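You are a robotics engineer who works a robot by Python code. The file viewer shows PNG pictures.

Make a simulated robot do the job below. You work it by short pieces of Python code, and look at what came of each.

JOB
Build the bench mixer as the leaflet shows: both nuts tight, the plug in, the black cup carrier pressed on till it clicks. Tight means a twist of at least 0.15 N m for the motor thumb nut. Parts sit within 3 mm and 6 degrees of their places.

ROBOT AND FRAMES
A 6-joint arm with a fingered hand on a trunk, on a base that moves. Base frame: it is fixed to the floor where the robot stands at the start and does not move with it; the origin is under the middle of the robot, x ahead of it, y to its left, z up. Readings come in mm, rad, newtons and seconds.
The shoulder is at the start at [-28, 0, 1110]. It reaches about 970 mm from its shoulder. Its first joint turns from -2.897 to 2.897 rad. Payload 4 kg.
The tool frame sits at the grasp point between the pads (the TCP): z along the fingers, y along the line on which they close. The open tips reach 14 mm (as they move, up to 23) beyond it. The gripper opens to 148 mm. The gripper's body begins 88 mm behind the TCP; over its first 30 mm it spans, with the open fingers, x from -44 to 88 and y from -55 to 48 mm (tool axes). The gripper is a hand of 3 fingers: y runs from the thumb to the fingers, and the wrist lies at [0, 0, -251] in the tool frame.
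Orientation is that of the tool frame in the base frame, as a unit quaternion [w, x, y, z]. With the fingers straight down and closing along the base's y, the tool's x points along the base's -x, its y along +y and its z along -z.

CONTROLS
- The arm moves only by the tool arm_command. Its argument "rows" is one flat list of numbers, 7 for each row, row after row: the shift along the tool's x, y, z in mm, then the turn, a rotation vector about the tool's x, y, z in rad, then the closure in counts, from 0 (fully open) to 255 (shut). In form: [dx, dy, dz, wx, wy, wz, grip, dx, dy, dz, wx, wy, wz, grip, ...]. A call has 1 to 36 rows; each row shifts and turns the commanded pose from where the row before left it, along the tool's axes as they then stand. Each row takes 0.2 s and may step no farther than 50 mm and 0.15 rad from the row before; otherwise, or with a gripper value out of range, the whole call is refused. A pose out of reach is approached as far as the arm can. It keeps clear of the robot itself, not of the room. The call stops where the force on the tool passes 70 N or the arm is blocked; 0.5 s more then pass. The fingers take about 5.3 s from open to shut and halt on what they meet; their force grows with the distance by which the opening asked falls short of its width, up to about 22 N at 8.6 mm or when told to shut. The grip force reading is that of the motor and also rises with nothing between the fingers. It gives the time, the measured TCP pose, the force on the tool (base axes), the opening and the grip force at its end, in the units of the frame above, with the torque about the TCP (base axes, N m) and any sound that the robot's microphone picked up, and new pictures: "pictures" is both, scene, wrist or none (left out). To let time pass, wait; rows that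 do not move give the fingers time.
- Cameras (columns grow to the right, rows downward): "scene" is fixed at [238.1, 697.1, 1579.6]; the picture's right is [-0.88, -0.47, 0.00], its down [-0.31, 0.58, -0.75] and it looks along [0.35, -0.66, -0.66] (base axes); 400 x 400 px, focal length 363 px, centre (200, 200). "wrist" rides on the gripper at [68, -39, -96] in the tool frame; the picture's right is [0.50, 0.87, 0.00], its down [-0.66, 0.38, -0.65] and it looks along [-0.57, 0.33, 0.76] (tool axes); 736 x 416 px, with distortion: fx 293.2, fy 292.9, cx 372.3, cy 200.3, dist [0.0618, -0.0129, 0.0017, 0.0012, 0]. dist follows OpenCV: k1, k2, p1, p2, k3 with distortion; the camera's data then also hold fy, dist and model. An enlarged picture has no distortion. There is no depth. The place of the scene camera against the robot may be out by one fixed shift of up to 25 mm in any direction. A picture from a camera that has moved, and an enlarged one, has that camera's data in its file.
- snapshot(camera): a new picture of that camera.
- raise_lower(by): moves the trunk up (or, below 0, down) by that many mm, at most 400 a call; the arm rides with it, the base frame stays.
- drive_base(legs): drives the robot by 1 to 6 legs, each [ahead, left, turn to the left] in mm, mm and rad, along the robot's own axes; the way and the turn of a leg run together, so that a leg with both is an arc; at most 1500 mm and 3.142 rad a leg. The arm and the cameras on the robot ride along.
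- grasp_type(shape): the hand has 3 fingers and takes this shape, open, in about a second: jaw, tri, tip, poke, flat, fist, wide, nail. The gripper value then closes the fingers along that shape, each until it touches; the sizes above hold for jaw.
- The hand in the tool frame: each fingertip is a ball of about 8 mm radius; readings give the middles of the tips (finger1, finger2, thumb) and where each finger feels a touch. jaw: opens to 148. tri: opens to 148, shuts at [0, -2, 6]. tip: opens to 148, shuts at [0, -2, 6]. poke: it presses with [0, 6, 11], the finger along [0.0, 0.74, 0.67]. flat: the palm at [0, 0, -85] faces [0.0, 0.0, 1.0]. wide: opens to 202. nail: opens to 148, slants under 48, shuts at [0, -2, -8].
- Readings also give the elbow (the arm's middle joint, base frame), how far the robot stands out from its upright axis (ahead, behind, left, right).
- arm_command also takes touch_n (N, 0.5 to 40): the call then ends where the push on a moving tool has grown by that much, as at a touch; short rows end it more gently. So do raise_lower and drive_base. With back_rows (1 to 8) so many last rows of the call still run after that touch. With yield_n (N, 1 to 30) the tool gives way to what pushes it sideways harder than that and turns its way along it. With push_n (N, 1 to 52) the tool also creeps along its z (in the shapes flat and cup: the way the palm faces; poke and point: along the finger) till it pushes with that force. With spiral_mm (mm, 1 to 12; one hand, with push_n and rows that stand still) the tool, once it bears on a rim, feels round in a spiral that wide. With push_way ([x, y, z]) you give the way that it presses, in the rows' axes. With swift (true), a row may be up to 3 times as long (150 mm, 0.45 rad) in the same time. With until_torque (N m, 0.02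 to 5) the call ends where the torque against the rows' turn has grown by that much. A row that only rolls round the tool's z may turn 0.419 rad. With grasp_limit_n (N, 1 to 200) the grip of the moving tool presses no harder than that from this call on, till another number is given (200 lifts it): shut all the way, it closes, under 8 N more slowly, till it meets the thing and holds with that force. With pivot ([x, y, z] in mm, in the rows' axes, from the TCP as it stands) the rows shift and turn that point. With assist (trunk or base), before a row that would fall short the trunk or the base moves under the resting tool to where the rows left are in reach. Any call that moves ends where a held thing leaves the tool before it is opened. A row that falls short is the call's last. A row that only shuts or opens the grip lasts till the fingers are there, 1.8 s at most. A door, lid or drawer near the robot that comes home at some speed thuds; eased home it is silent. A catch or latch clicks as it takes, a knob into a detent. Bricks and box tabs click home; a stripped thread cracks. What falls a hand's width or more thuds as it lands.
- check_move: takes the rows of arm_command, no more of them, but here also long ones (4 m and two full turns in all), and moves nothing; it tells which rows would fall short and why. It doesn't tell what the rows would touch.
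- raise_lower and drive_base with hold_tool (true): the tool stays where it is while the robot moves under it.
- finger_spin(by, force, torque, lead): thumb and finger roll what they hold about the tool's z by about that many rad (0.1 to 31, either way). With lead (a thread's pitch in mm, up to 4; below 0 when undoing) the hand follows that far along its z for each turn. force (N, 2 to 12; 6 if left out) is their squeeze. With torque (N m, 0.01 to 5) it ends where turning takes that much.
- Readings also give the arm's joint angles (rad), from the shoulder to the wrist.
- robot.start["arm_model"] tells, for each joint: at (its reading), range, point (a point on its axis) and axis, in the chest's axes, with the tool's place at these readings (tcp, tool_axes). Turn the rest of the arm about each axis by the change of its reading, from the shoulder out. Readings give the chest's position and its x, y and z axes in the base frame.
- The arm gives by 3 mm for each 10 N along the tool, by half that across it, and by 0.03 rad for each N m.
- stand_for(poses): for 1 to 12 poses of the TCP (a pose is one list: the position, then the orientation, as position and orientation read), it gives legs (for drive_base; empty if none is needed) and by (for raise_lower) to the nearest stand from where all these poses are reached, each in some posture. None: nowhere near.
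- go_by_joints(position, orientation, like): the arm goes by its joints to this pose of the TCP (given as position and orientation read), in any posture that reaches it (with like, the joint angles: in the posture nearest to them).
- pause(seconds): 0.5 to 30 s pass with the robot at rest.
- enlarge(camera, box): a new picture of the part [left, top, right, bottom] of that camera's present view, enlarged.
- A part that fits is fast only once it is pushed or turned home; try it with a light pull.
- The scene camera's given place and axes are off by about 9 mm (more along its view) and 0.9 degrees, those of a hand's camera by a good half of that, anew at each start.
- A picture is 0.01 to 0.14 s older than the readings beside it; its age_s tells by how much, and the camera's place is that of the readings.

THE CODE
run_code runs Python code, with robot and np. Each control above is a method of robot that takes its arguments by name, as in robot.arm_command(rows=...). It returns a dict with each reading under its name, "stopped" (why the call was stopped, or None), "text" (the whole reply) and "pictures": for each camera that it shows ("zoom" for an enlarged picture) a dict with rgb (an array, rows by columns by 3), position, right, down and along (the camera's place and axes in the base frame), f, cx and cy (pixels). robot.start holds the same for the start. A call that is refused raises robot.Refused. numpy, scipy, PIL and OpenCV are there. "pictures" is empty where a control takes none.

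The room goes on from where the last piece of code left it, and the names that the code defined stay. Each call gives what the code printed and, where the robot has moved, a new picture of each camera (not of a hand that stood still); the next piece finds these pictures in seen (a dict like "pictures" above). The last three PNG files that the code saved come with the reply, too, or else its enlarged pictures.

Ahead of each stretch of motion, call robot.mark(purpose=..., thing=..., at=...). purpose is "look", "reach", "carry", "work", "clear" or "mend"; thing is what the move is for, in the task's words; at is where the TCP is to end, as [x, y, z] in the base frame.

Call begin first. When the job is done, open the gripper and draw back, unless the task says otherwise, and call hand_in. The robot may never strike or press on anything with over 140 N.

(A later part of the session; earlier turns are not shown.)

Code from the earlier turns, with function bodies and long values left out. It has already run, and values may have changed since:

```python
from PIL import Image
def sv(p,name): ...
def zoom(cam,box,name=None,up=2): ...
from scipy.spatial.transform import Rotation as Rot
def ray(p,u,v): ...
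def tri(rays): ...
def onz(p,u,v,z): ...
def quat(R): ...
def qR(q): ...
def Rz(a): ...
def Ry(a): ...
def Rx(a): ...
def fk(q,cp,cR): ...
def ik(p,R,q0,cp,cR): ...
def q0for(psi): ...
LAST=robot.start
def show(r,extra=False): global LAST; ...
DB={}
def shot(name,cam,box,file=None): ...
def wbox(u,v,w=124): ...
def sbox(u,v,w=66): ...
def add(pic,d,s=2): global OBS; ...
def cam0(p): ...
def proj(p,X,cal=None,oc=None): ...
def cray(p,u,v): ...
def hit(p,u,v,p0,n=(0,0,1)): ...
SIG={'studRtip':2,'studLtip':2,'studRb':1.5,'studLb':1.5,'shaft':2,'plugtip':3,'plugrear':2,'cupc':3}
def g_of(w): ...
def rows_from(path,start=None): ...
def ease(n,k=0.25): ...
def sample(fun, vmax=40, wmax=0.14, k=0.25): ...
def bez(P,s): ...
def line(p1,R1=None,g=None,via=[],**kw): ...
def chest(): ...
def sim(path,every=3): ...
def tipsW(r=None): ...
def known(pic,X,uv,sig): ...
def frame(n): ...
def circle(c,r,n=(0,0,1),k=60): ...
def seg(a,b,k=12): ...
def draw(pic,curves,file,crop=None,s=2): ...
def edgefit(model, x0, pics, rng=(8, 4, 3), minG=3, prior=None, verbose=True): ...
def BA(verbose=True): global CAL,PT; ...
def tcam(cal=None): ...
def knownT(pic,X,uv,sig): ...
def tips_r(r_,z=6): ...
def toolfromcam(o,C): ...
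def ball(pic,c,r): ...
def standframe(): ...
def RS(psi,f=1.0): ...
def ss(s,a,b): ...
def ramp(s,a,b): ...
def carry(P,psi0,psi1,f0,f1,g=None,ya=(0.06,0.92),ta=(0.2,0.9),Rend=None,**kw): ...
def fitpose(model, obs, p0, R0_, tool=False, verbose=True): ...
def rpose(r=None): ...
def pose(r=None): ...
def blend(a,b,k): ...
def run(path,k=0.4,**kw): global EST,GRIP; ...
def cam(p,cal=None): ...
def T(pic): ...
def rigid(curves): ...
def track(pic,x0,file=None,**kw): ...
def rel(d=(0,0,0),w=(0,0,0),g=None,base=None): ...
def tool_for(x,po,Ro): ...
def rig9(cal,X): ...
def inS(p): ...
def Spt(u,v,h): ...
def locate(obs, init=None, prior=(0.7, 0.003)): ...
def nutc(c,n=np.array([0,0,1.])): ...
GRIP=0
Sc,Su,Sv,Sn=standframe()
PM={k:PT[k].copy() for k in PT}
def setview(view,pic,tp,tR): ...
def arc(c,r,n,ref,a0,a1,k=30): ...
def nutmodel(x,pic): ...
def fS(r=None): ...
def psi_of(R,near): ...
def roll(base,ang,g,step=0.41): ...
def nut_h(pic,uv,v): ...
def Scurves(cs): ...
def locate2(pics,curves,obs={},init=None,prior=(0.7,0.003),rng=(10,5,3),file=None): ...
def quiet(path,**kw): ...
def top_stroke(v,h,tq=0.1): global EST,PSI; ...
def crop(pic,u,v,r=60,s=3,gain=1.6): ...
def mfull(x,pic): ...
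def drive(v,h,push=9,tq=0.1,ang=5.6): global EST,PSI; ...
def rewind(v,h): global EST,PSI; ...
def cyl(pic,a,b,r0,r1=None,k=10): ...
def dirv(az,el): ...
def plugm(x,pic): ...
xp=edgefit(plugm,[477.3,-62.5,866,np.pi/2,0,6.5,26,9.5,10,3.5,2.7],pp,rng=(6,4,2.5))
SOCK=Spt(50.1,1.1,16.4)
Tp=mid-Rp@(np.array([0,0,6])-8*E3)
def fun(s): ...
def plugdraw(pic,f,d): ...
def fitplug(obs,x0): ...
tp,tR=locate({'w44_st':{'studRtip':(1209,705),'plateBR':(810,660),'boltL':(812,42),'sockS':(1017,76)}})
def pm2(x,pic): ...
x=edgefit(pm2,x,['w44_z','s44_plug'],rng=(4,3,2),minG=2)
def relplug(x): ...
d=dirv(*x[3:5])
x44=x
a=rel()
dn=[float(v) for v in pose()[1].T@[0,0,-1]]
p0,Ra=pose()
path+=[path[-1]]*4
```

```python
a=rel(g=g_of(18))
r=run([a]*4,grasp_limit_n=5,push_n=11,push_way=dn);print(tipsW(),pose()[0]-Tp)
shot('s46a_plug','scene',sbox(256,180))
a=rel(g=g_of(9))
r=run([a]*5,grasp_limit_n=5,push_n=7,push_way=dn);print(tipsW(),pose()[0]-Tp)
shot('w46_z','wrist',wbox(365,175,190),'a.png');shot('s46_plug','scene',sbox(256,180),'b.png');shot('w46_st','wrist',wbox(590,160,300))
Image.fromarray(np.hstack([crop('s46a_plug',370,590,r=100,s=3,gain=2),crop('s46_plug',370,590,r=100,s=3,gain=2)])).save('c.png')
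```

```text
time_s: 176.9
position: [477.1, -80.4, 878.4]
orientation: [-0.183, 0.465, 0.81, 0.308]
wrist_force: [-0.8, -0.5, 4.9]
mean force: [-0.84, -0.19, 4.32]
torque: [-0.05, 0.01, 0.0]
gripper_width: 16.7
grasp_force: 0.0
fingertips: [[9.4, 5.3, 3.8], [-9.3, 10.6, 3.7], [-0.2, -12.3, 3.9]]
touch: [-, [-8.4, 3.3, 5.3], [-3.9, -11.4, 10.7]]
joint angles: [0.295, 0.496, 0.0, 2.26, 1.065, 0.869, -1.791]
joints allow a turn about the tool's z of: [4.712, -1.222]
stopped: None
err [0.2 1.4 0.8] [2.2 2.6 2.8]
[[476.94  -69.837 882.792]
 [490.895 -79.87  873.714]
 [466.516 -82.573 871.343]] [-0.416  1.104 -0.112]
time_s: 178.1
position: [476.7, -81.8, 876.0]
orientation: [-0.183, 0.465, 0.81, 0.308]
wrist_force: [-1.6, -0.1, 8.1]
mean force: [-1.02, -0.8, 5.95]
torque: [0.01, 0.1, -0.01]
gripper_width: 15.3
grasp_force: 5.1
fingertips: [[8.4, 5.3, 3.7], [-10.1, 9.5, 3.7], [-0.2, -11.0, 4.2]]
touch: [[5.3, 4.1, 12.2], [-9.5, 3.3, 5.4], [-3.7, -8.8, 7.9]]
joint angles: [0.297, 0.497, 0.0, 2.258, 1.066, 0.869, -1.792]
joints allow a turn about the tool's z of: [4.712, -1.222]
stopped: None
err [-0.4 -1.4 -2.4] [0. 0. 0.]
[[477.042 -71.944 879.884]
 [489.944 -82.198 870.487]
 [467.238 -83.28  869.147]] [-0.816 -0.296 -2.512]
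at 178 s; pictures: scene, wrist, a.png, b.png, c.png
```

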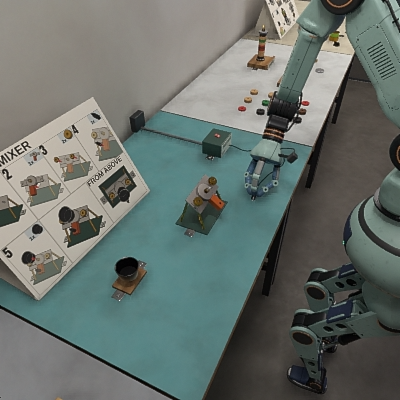

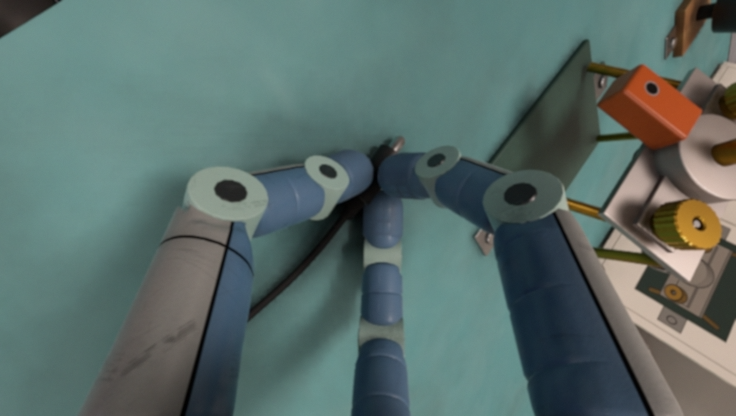

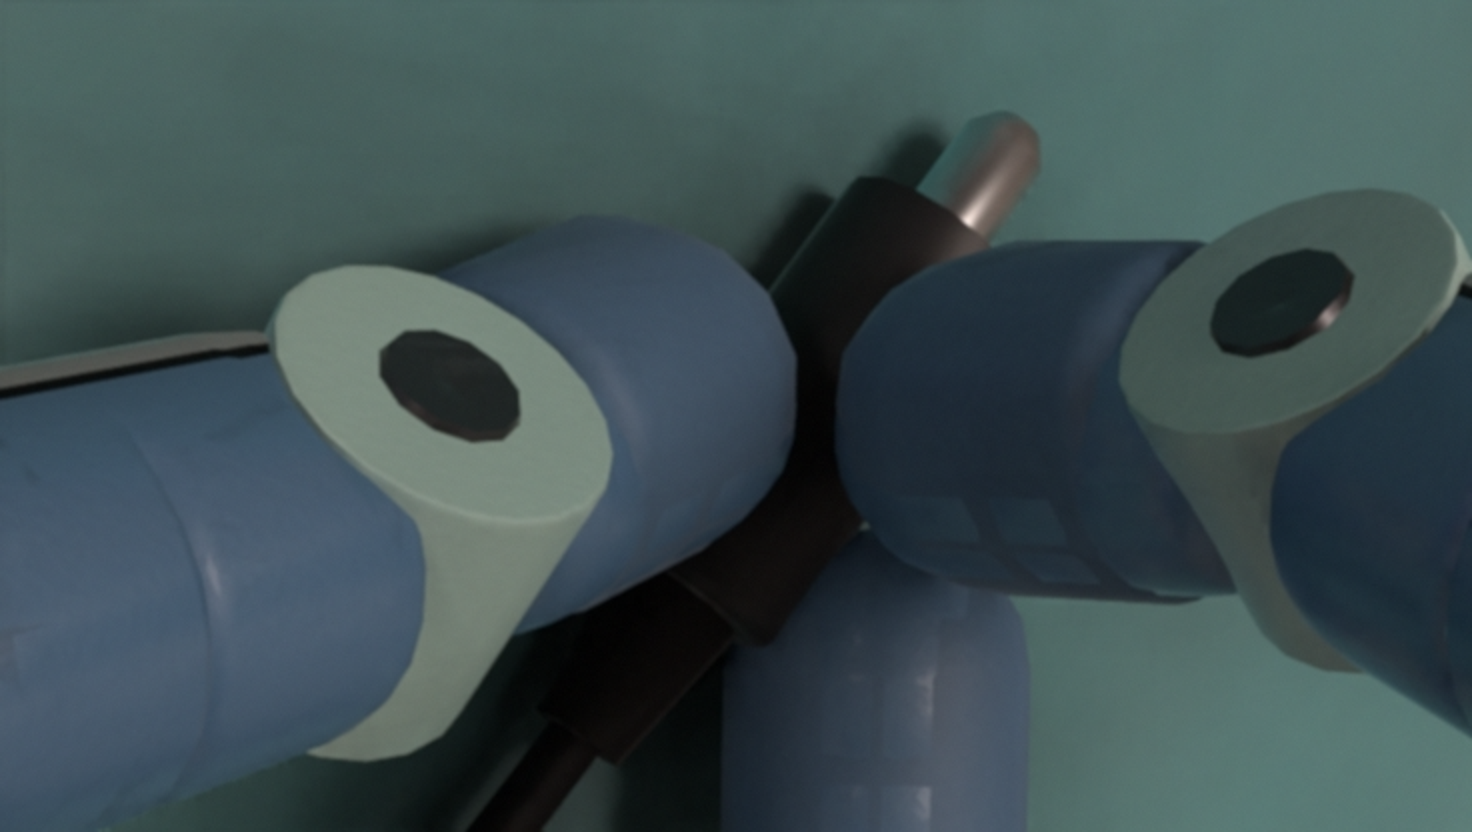

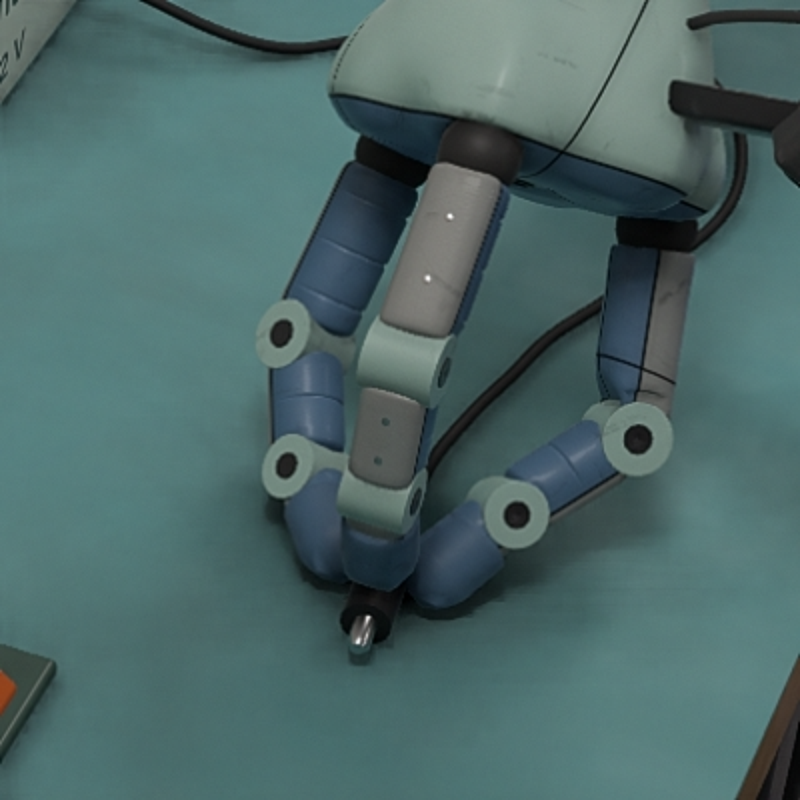

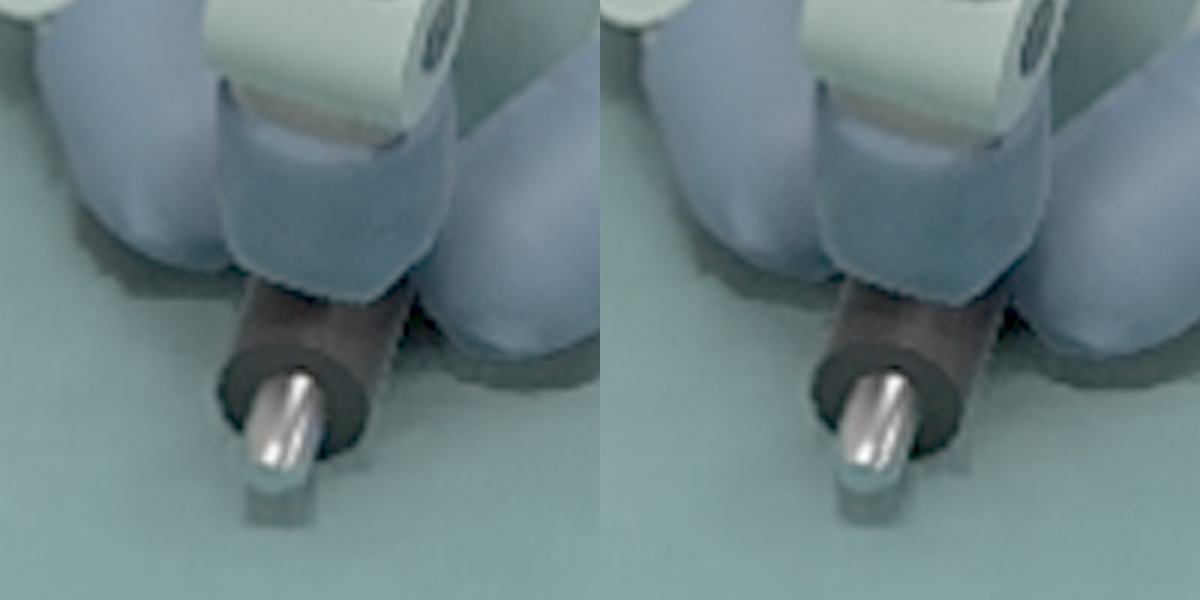

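```python
robot.mark(purpose='carry',thing='plug',at=list(map(float,SOCK+22*Sn)))
p0,Ra=pose();EST=(p0+[0.2,0.3,-0.8],Ra);p0=pose()[0]
path=[(p0+[0,0,dz],Ra,GRIP) for dz in [1,2,3.5,5.5,8,11,14,16]]
r=run(path,k=0.25);print(tipsW())
shot('w47_z','wrist',wbox(365,175,190),'a.png');shot('s47_plug','scene',sbox(256,180),'b.png');shot('w47_st','wrist',wbox(590,160,300),'c.png')
```

```text
time_s: 180.0
position: [478.3, -81.4, 890.2]
orientation: [-0.182, 0.465, 0.81, 0.307]
wrist_force: [-0.5, -0.5, 0.0]
torque: [0.0, -0.02, 0.0]
gripper_width: 12.2
grasp_force: 3.3
fingertips: [[8.6, 4.7, 3.9], [-9.9, 9.6, 5.1], [0.7, -13.7, 4.3]]
touch: [-, [-9.2, 3.5, 5.6], [-3.6, -7.2, 7.2]]
joint angles: [0.295, 0.456, 0.0, 2.265, 1.042, 0.885, -1.754]
joints allow a turn about the tool's z of: [4.712, -1.222]
stopped: None
err [ 1.4  0.1 -1. ] [-2.5 -0.7 -0.2]
[[478.021 -71.5   893.829]
 [491.521 -80.715 883.803]
 [466.054 -83.274 882.906]]
at 180 s; pictures: scene, wrist, a.png, b.png, c.png
```

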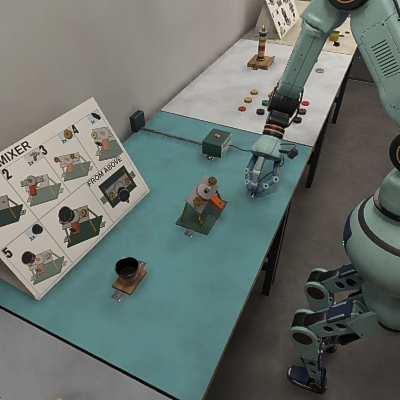

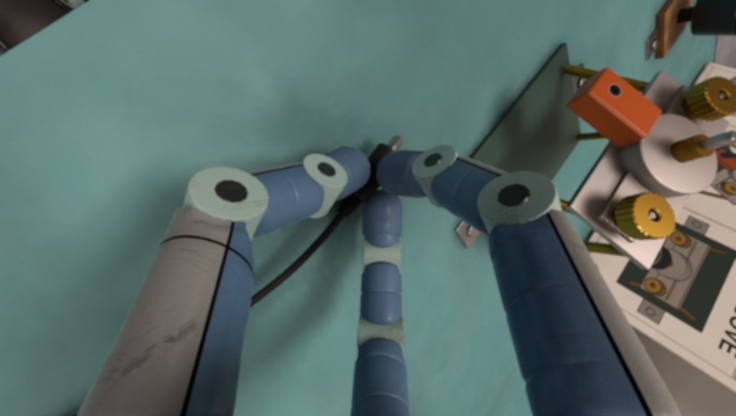

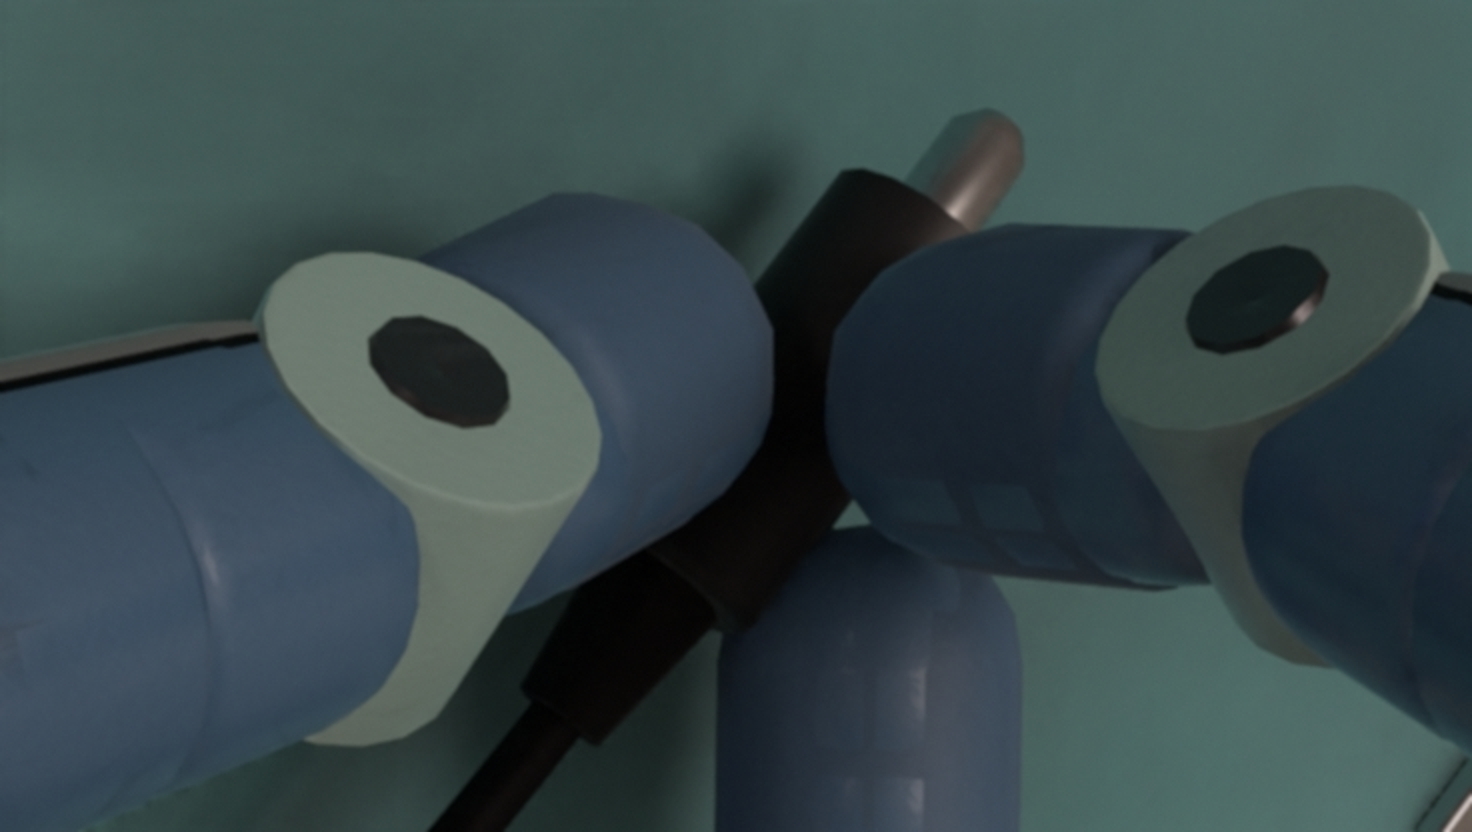

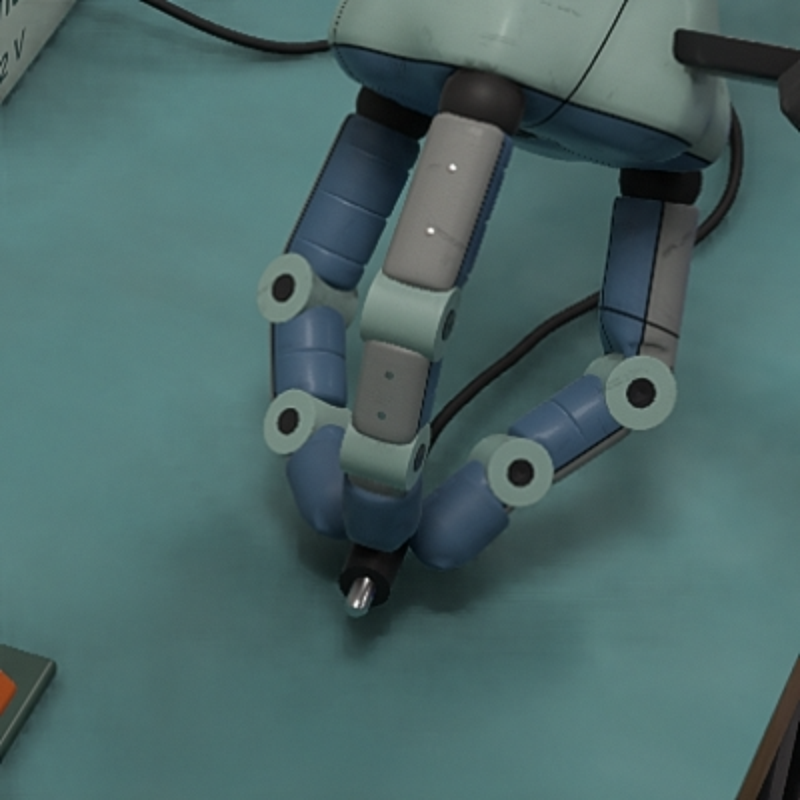

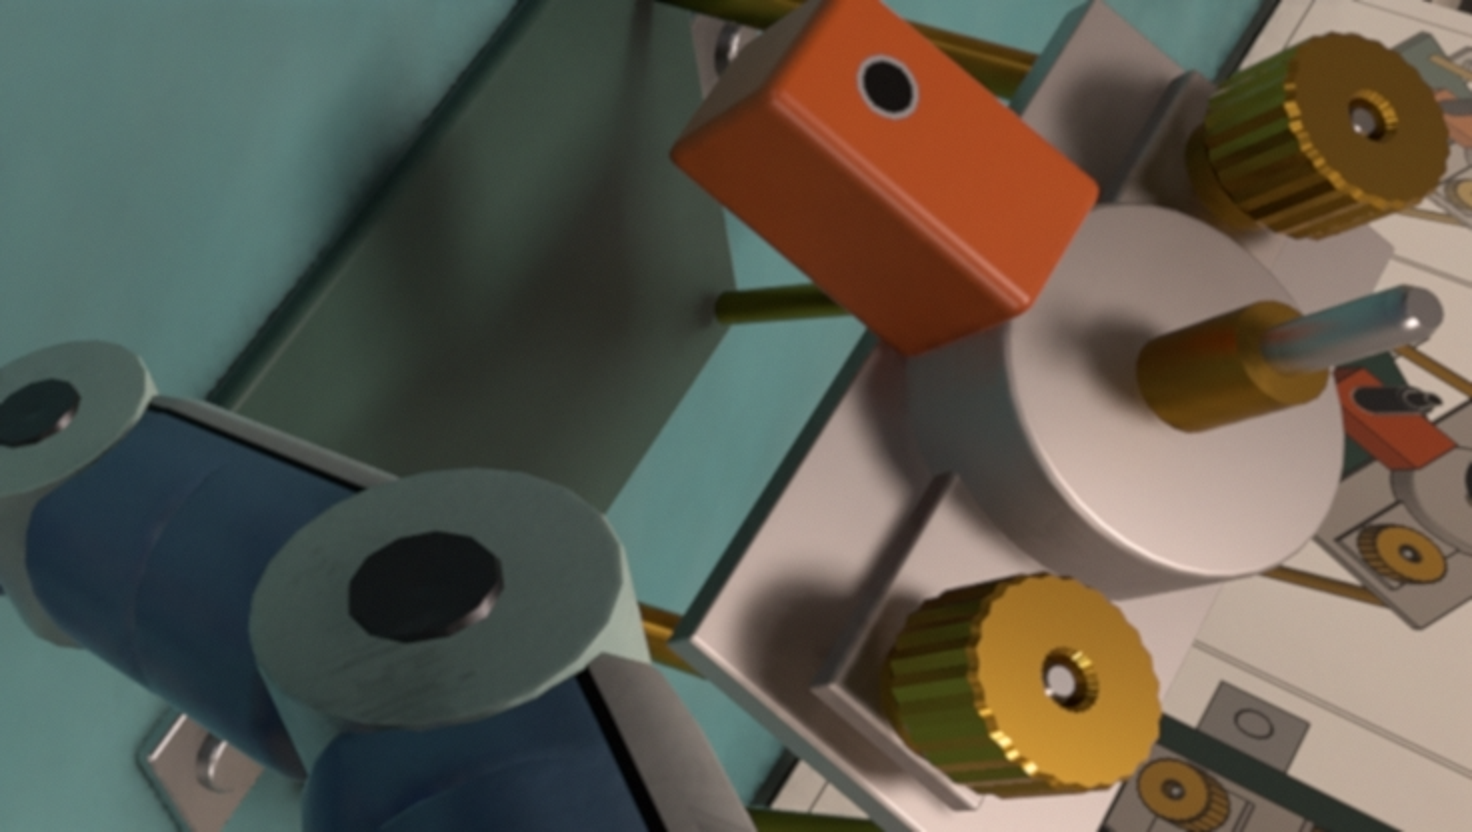

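```python
shot('w47_z2','wrist',wbox(365,175,190));shot('s47_plug2','scene',sbox(256,180));shot('s47_st','scene',sbox(208,190),'c.png')
tp,tR=locate({'w47_st':{'studRtip':(1061,682),'plateBR':(692,642),'boltR':(220,760),'studLtip':(1363,122),'plateBL':(1098,2),'plateTL':(1395,247)}})
setview('w47','w47_z',tp,tR);EST=(tp,tR)
x=fitplug({'w47_z':{'tip':(993,135),'F':(912,234),'S':(562,718)},'s47_plug':{'tip':(357,606),'F':(364,583)}},x44+[0,0,14,0,0]);print(x[:3],np.degrees(x[3:]))
def pm2(x,pic):
    f=x[:3];d=dirv(x[3],x[4]);ref=cam(DB[pic])[0]-f
    cs=cyl(pic,f+4*d,f+7*d,2.75,k=6)
    if DB[pic]['cam']=='scene': cs+=cyl(pic,f-1*d,f-7*d,6.03)+[arc(f-0.3*d,5.9,d,ref,-140,140,24)]
    else:
        cs+=[arc(f-0.3*d,5.9,d,ref,-70,70,20),arc(f+8.5*d,2.0,d,ref,-60,60,8)]
        cs+=[c for c in cyl(pic,f-1*d,f-10*d,6.03) if proj(pic,c[0])[0]<proj(pic,f-d)[0]]
        cs+=[c for c in cyl(pic,f-16*d,f-25*d,6.03) if proj(pic,c[0])[0]>proj(pic,f-16*d)[0]]
        cs+=cyl(pic,f-31*d,f-35.5*d,3.4,2.85)
    return cs
for pp in (['w47_z','s47_plug'],['w47_z2','s47_plug2']):
    x=edgefit(pm2,x,pp,rng=(4,3,2),minG=2);print(x[:3],np.degrees(x[3:]));relplug(x)
d=dirv(*x[3:5]);x47=x
draw('w47_z2',plugdraw('w47_z2',x[:3],d),'a.png',crop=[300,50,1300,830]);draw('s47_plug2',plugdraw('s47_plug2',x[:3],d),'b.png',s=5,crop=[600,1050,1400,1700])
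```

```text
loc [ 0.17  0.42 -0.72] [-1.4  1.  -0.2] [-2.4  0.6  0.4 -0.7  3.   0.8 -1.1  0.4 -0.1 -3.3  0.2  1.1  0.2  0.6 -1.  -0.5  0.3 -0.1]
[-1.  -0.7  1.7  1.1 -0.4  0.  -0.5  1.6  1.9  0.1]
[475.382 -60.384 878.772] [93.432 -6.696]
fit [475.969 -59.659 878.04    1.684  -0.021] n 129 med 0.3 inl 0.87
[475.969 -59.659 878.04 ] [96.48  -1.185]
-11.9 1.3 15.5
-22.3 12.7 4.2
-22.0 -12.9 5.6
-23.2 6.7 2.7
-21.2 -5.3 2.4
in tool [ 7.363  2.857 23.368] [0.682 0.272 0.679]
fit [475.943 -59.678 878.085   1.684  -0.021] n 129 med 0.27 inl 0.83
[475.943 -59.678 878.085] [96.471 -1.215]
-11.9 1.3 15.5
-22.3 12.7 4.1
-22.0 -12.9 5.6
-23.2 6.8 2.7
-21.2 -5.3 2.4
in tool [ 7.39   2.842 23.322] [0.681 0.272 0.68 ]
at 180 s; pictures: c.png, a.png, b.png
```

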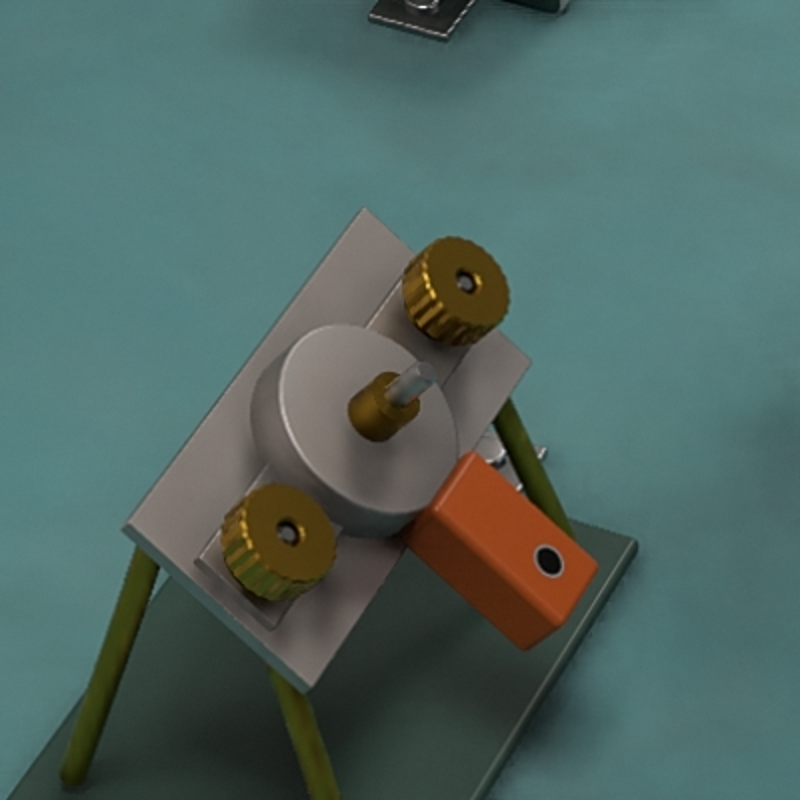

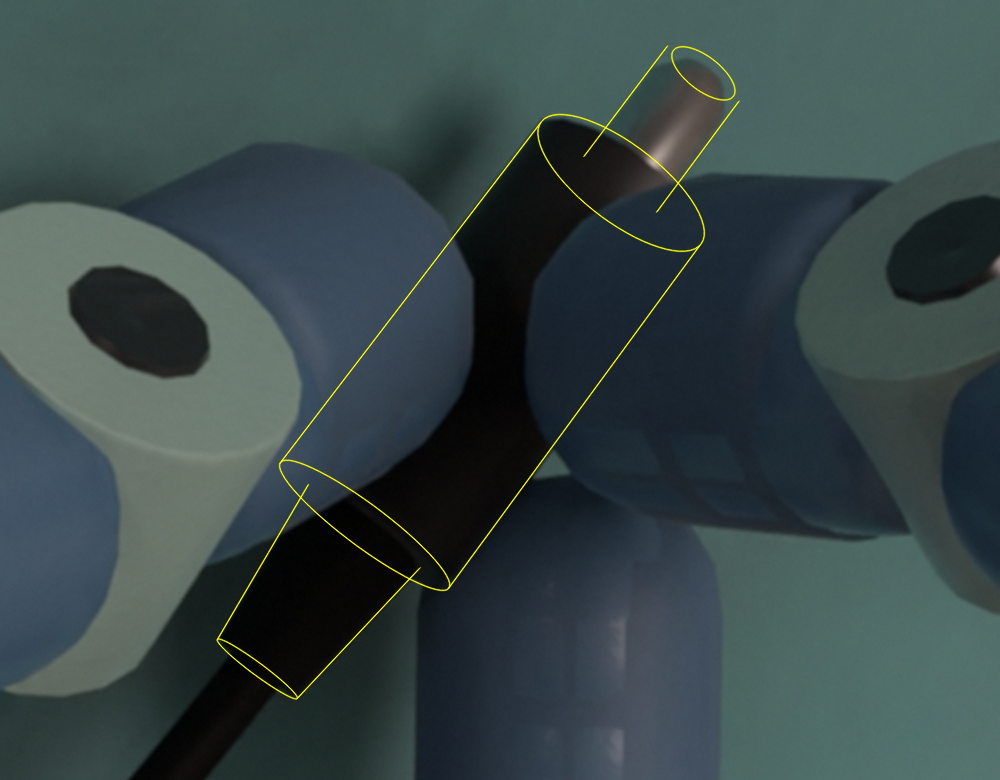

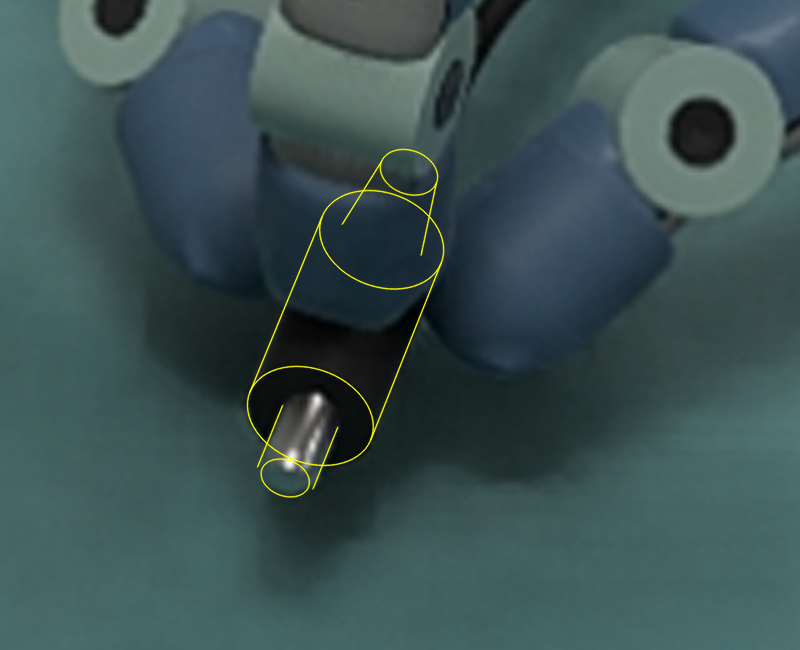

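```python
print(pose(), GRIP, x47)
```

```text
(array([477.424, -81.055, 890.227]), array([[-0.5  ,  0.866, -0.01 ],
       [ 0.641,  0.379,  0.667],
       [ 0.582,  0.327, -0.745]])) 239.49324324324323 [475.943 -59.678 878.085   1.684  -0.021]
at 180 s; pictures: none, as the robot has not moved
```

```python
print(PM)
print(list(DB.keys()))
a=robot.snapshot(camera='scene')['pictures']['scene']['rgb'];Image.fromarray(a).resize((1000,1000),Image.BICUBIC).save('a.png')
b=robot.snapshot(camera='wrist')['pictures']['wrist']['rgb'];Image.fromarray(b).resize((1472,832),Image.BICUBIC).save('b.png')
```

```text
{'9eA1': array([566.752, 104.713, 967.632]), '9eA2': array([549.238, 104.149, 955.1  ]), '9eB1': array([571.639,  -3.087, 966.377]), '9eB2': array([554.068,  -3.618, 953.772]), '9holeA': array([558.275,  95.586, 961.57 ]), '9holeB': array([562.42 ,   5.502, 960.269]), '9shaft': array([542.24 ,  49.76 , 985.709]), 'boltL': array([575.048, 135.105, 864.288]), 'boltR': array([580.096, -29.305, 864.303]), 'bush': array([ 806.408, -128.028,  898.782]), 'cboltL': array([627.403, 372.414, 863.949]), 'cboltR': array([630.52 , 277.694, 864.077]), 'cupc': array([628.924, 325.783, 910.743]), 'eA1': array([ 778.501, -175.495,  879.9  ]), 'eA2': array([ 798.898, -182.588,  879.873]), 'eB1': array([813.694, -73.506, 879.727]), 'eB2': array([834.114, -80.626, 879.935]), 'holeA': array([ 791.528, -170.698,  880.262]), 'holeB': array([821.001, -85.399, 880.269]), 'nut1': array([ 498.366, -238.089,  873.486]), 'nut2': array([451.602, 331.003, 873.556]), 'plateBL': array([555.004, 109.896, 919.371]), 'plateBR': array([558.733,  -5.82 , 919.371]), 'plateTL': array([596.911, 111.646, 949.414]), 'plateTR': array([600.662,  -4.35 , 949.41 ]), 'plugrear': array([477.19 , -98.663, 866.53 ]),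 'plugtip': array([477.194, -53.881, 865.293]), 'shaft': array([ 806.175, -128.363,  910.781]), 'sock': array([ 852.968, -144.209,  893.566]), 'studLb': array([576.463,  98.166, 934.437]), 'studLtip': array([566.998,  97.633, 947.185]), 'studRb': array([579.31 ,   7.823, 933.957]), 'studRtip': array([570.061,   7.481, 946.947]), 'pF': array([477.516, -61.934, 865.672]), 'pS': array([477.498, -98.434, 865.614]), 'sockS': array([527.537,  52.32 , 918.555])}
['s0_stand', 's0_motor', 's0_cup', 's0_plug', 's0_nut2', 's0_psu', 's0_hand', 's0_legs', 's0_hand2', 'w0_stand', 'w0_motor', 'w0_plug', 'w0_cup', 'w0_nut2', 'w0_leaf', 'w1_stand', 'w1_motor', 'w1_plug', 'w2_motor', 's2_motor', 'w2_tips', 'w3_motor', 's3_motor', 'w4_motor', 's4_motor', 'w5_motor', 's5_motor', 'w5_m2', 's5_m2', 'w6_motor', 's6_motor', 'w6_motorT', 'w4_motorT', 'w7_motor', 's7_motor', 'w7_motorT', 'w8_motor', 'w8_motorT', 'w9_motor', 's9_motor', 'w9_motorT', 'w9_top', 'w9_cup', 'w9_leaf', 'w10_motor', 's10_motor', 'w10_motorT', 'w11_motor', 's11_motor', 'w11_motorT', 'w12_top', 'w12_low', 's12_motor', 'w13_nut', 's13_nut', 'w13_nutT', 'w14_nut', 's14_nut', 'w15_nut', 's15_nut', 'w15_all', 'w15_leaf', 'w16_nut', 's16_nut', 'w17_nut', 's17_nut', 'w18_nut', 'w19_nut', 'w20_nut', 's20_nut', 'w21_nut', 's21_nut', 'w21_all', 'w21_allT', 'w21_nutT', 'w22_nut', 'w22_all', 'w22_z', 's22_nut', 'w22_allT', 'w22_nutT', 'w23_nut', 's23_nut', 'w24a_nut', 'w24_nut', 'w25a_nut', 'w25_nut', 'w26_nut', 'w27_nut', 'w28a_nut', 'w28_nut', 'w29a_nut', 'w29b_nut', 'w29_nut', 'w30_nut', 's30_nut', 'w31_nut', 's31_nut', 'w31_nutT', 'w32_nut', 'w33_nut', 's33_nut', 'w33_all', 'w33_nutT', 'w34_nut', 's34_nut', 'w35a_nut', 'w35_nut', 'w36_nut', 'w37_nut', 'w38_nut', 'w39a_nut', 'w39b_nut', 'w39_nut', 'w40b_nut', 'w40_nut', 's40_nut',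 's41_plug', 'w42_plug', 's42_plug', 'w43_plug', 's43_plug', 'w44_plug', 's44_plug', 'w44_st', 'w44_z', 'w45_z', 's45_plug', 'w45_st', 's46a_plug', 'w46_z', 's46_plug', 'w46_st', 'w47_z', 's47_plug', 'w47_st', 'w47_z2', 's47_plug2', 's47_st']
at 180 s; pictures: a.png, b.png
```

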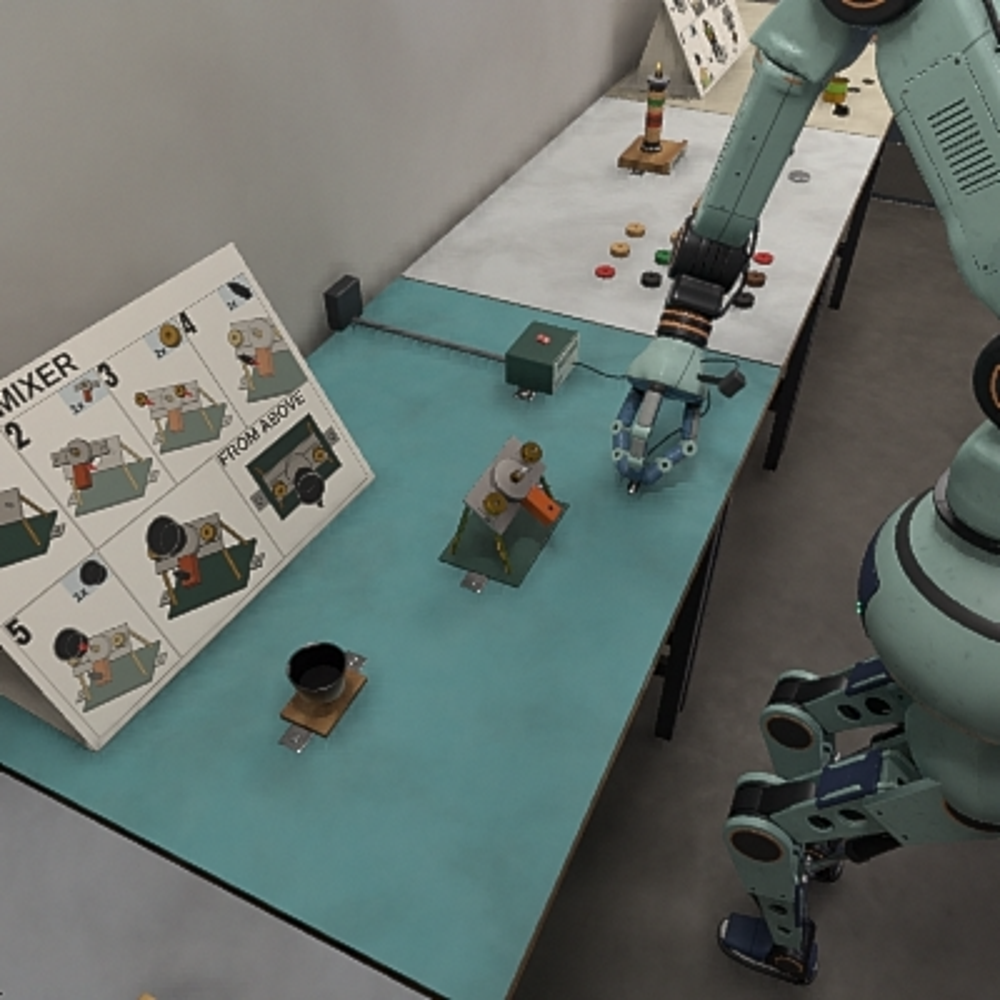

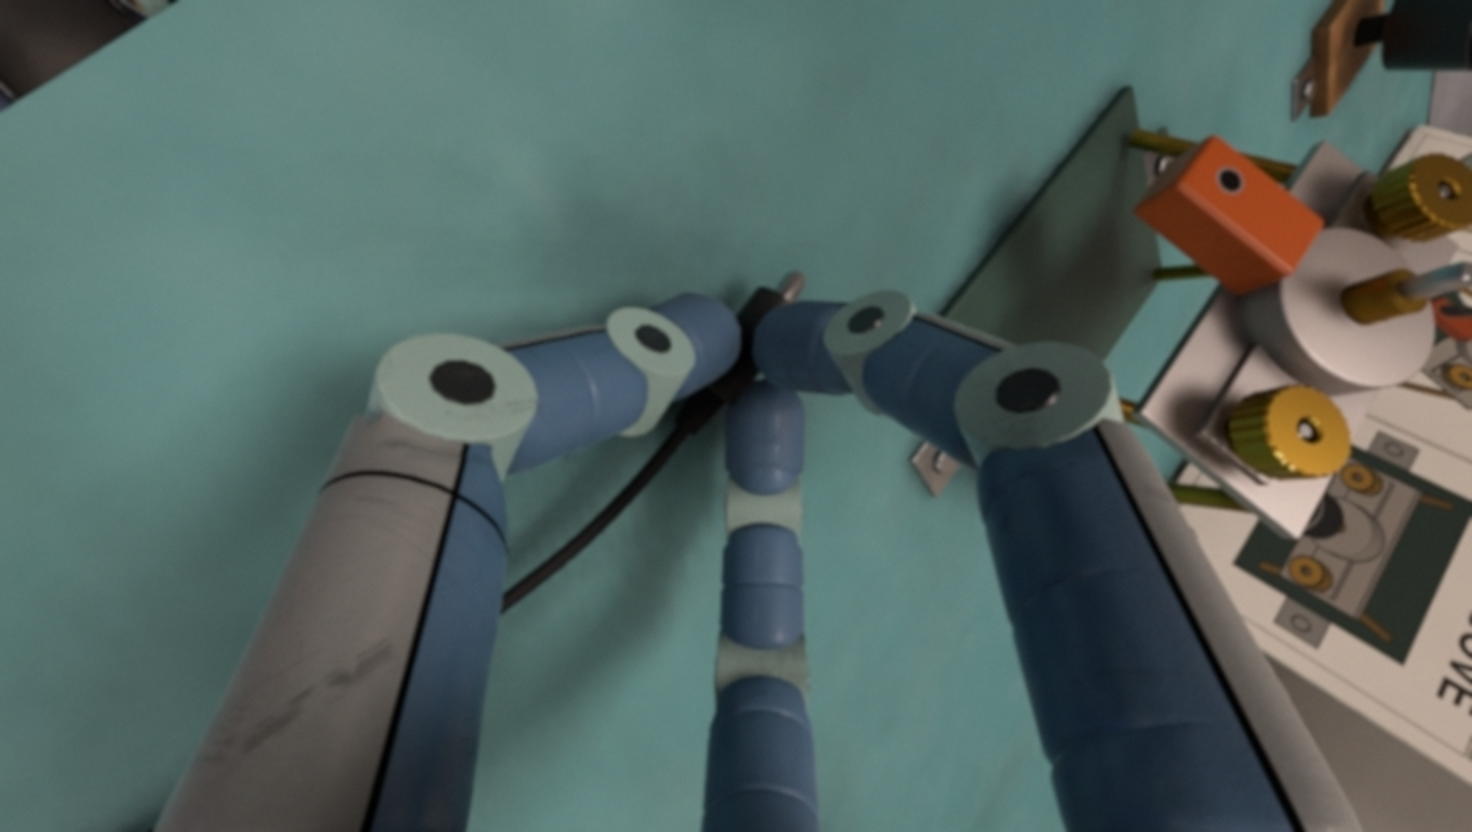

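```python
print(tri([cray('w47_st',444,43.5),cray('s47_st',274,280.5)]))
x,_=tri([cray('w47_st',444,43.5),cray('s47_st',274,280.5)]);print(inS(x))
x,e=tri([cray('w47_st',711,156.5),cray('s47_st',212.5,187.5)]);print(inS(x),e)
Ft=np.array([7.39,2.84,23.32]);dt=np.array([0.681,0.272,0.680]);dt/=np.linalg.norm(dt)
def Rins(az,dt=dt):
    # az: azimuth of the hand axis about Sn, from Su towards Sv
    h=np.cos(np.radians(az))*Su+np.sin(np.radians(az))*Sv
    a=-np.array([0,0,1.])+dt*dt[2];a/=np.linalg.norm(a)
    A=np.c_[dt,a,np.cross(dt,a)];B=np.c_[-Sn,h,np.cross(-Sn,h)]
    return B@A.T
cp,cR=chest()
p0,Ra=pose()
for az in(-90,-105,-120,-135,-150):
    R=Rins(az);p=SOCK+8*Sn-R@(Ft+8.7*dt)
    q=np.array(LAST['joint angles']);q[6]+=2
    print(az,p.round(0),(-R[:,2]).round(2),np.degrees(Rot.from_matrix(Ra.T@R).as_rotvec()).round(0),*[np.round(z,2) for z in ik(p,R,q,cp,cR)],'cam S',inS(p+R@tcam()[0]).round(0))
    pe=SOCK-R@Ft
    print('   tips S at end',[inS(pe+R@np.array(t)).round(0) for t in LAST['fingertips']])
print(LAST['fingertips'])
```

```text
(array([527.622,  52.147, 918.501]), [0.1, 0.1])
[50.067  0.924 16.31 ]
[ 1.121  0.997 33.536] [0.4, 0.4]
-90 [506.  40. 950.] [-0.37 -0.75  0.55] [ -8.  35. 158.] [0.03 0.33 0.   2.53 1.92 0.94 0.57] 0.0 0.04 cam S [ -10. -111.   86.]
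   tips S at end [array([ 51., -14.,  28.]), array([63., -3., 39.]), array([37., -4., 38.])]
-105 [508.  40. 951.] [-0.22 -0.72  0.66] [ -7.  18. 151.] [-0.    0.28  0.    2.41  1.58  0.8   0.76] 0.0 0.16 cam S [-37. -92.  86.]
   tips S at end [array([ 47., -14.,  28.]), array([61., -6., 39.]), array([36., -1., 38.])]
-120 [510.  42. 953.] [-0.08 -0.64  0.77] [ -7.   2. 142.] [-0.06  0.26  0.    2.28  1.21  0.73  0.99] 0.0 0.29 cam S [-58. -66.  86.]
   tips S at end [array([ 43., -13.,  28.]), array([59., -9., 39.]), array([36.,  3., 38.])]
-135 [512.  43. 955.] [ 0.04 -0.52  0.85] [ -6. -12. 132.] [-0.14  0.27  0.    2.16  0.84  0.74  1.21] 0.0 0.41 cam S [-72. -36.  86.]
   tips S at end [array([ 40., -11.,  28.]), array([ 56., -11.,  39.]), array([37.,  6., 38.])]
-150 [514.  46. 956.] [ 0.13 -0.36  0.92] [ -5. -26. 120.] [-0.23  0.29  0.    2.04  0.52  0.79  1.39] 0.0 0.52 cam S [-78.  -3.  86.]
   tips S at end [array([37., -8., 28.]), array([ 53., -12.,  39.]), array([39.,  9., 38.])]
[[8.6, 4.7, 3.9], [-9.9, 9.6, 5.1], [0.7, -13.7, 4.3]]
at 180 s; pictures: none, as the robot has not moved
```

```python
p=shot('w47_all','wrist',[150,90,620,356],'a.png')
print(p['rgb'].shape,p['f'],p['cx'],p['cy'])
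p=shot('s47_hand','scene',sbox(265,170,80),'b.png')
```

```text
(416, 736, 3) 464.5 350.3 173.6
at 180 s; pictures: a.png, b.png
```

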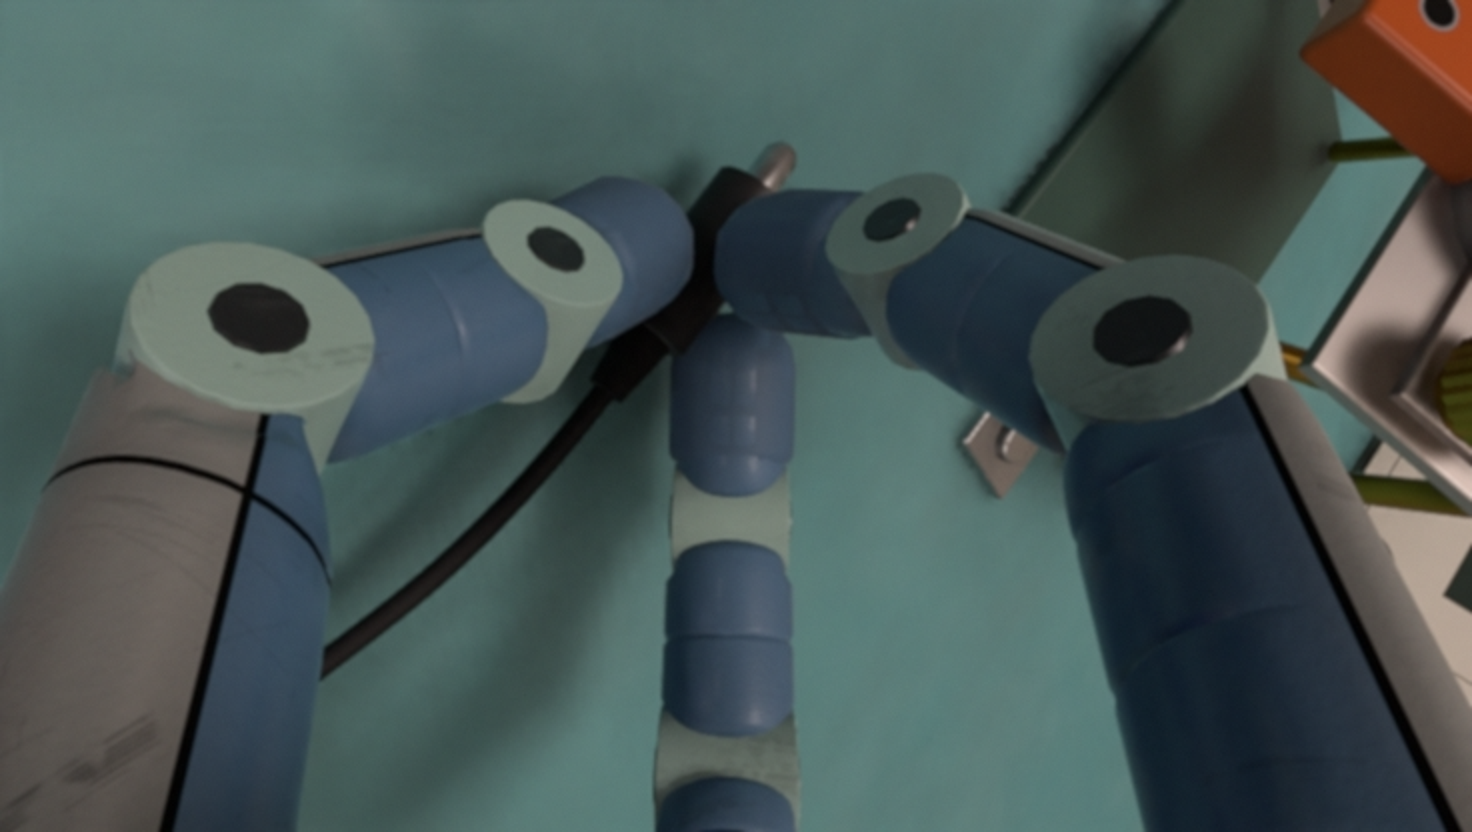

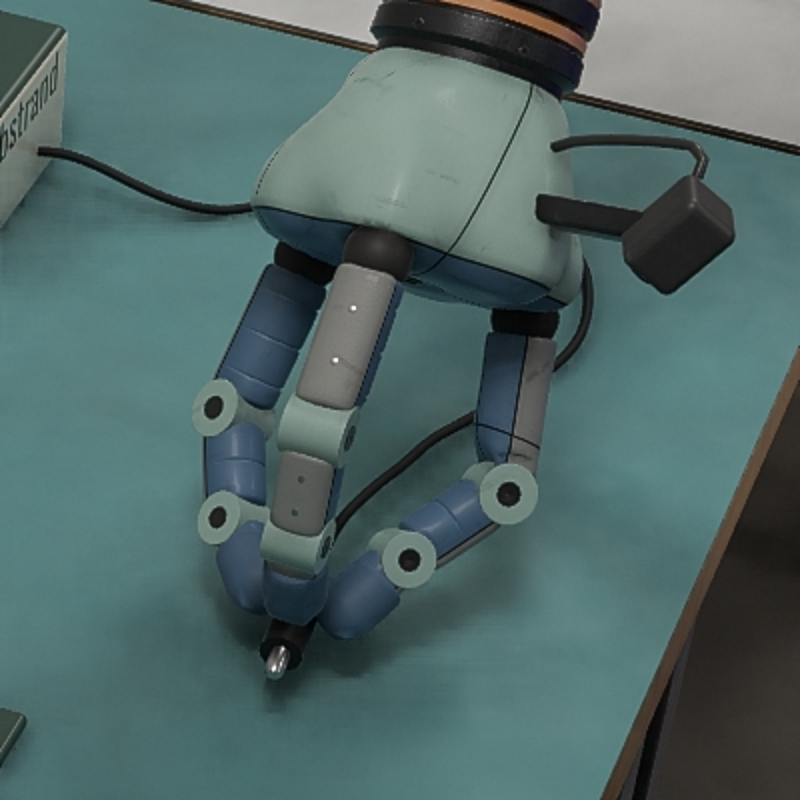

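```python
tp,tR=pose()
for w,s in[((258,318),(509,494)),((556,248),(409,558)),((1142,331),(350,438)),((892,219),(326,550))]:
    x,e=tri([cray('w47_all',w[0]/2,w[1]/2),cray('s47_hand',s[0]/2,s[1]/2)]);print((tR.T@(x-tp)).round(1),e)
n1=np.array([.5,-.866,0]);e1=np.array([.866,.5,0])
K=[]
for w in[(892,219),(1142,331)]:
    x=hit(T('w47_all'),w[0]/2,w[1]/2,n1*10.5,n1);K.append(x-n1*10.5);print(K[-1].round(1),K[-1]@e1)
F1=[np.array(LAST['fingertips'][0])]+K+[e1*40+np.array([0,0,-88])]
for az in(-90,-105,-120,-135,-150):
    R=Rins(az);pe=SOCK-R@Ft
    print(az,[inS(pe+R@t).round(0) for t in F1])
```

```text
[  9.8 -46.4 -39. ] [0.1, 0.1]
[  9.2 -24.5 -13.2] [0.2, 0.2]
[ 42.3  13.5 -38.7] [0.0, 0.0]
[27.8  6.1 -8.2] [0.3, 0.3]
[ 23.9  13.8 -11.9] 27.55444683827283
[ 37.5  21.7 -40. ] 43.32014367251709
-90 [array([ 51., -14.,  28.]), array([ 54., -38.,  26.]), array([ 56., -69.,  34.]), array([  56., -102.,   69.])]
-105 [array([ 47., -14.,  28.]), array([ 44., -38.,  26.]), array([ 38., -68.,  34.]), array([  29., -100.,   69.])]
-120 [array([ 43., -13.,  28.]), array([ 34., -35.,  26.]), array([ 20., -63.,  34.]), array([  4., -91.,  69.])]
-135 [array([ 40., -11.,  28.]), array([ 25., -29.,  26.]), array([  5., -53.,  34.]), array([-19., -76.,  69.])]
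-150 [array([37., -8., 28.]), array([ 18., -22.,  26.]), array([ -8., -39.,  34.]), array([-36., -56.,  69.])]
at 180 s; pictures: none, as the robot has not moved
```

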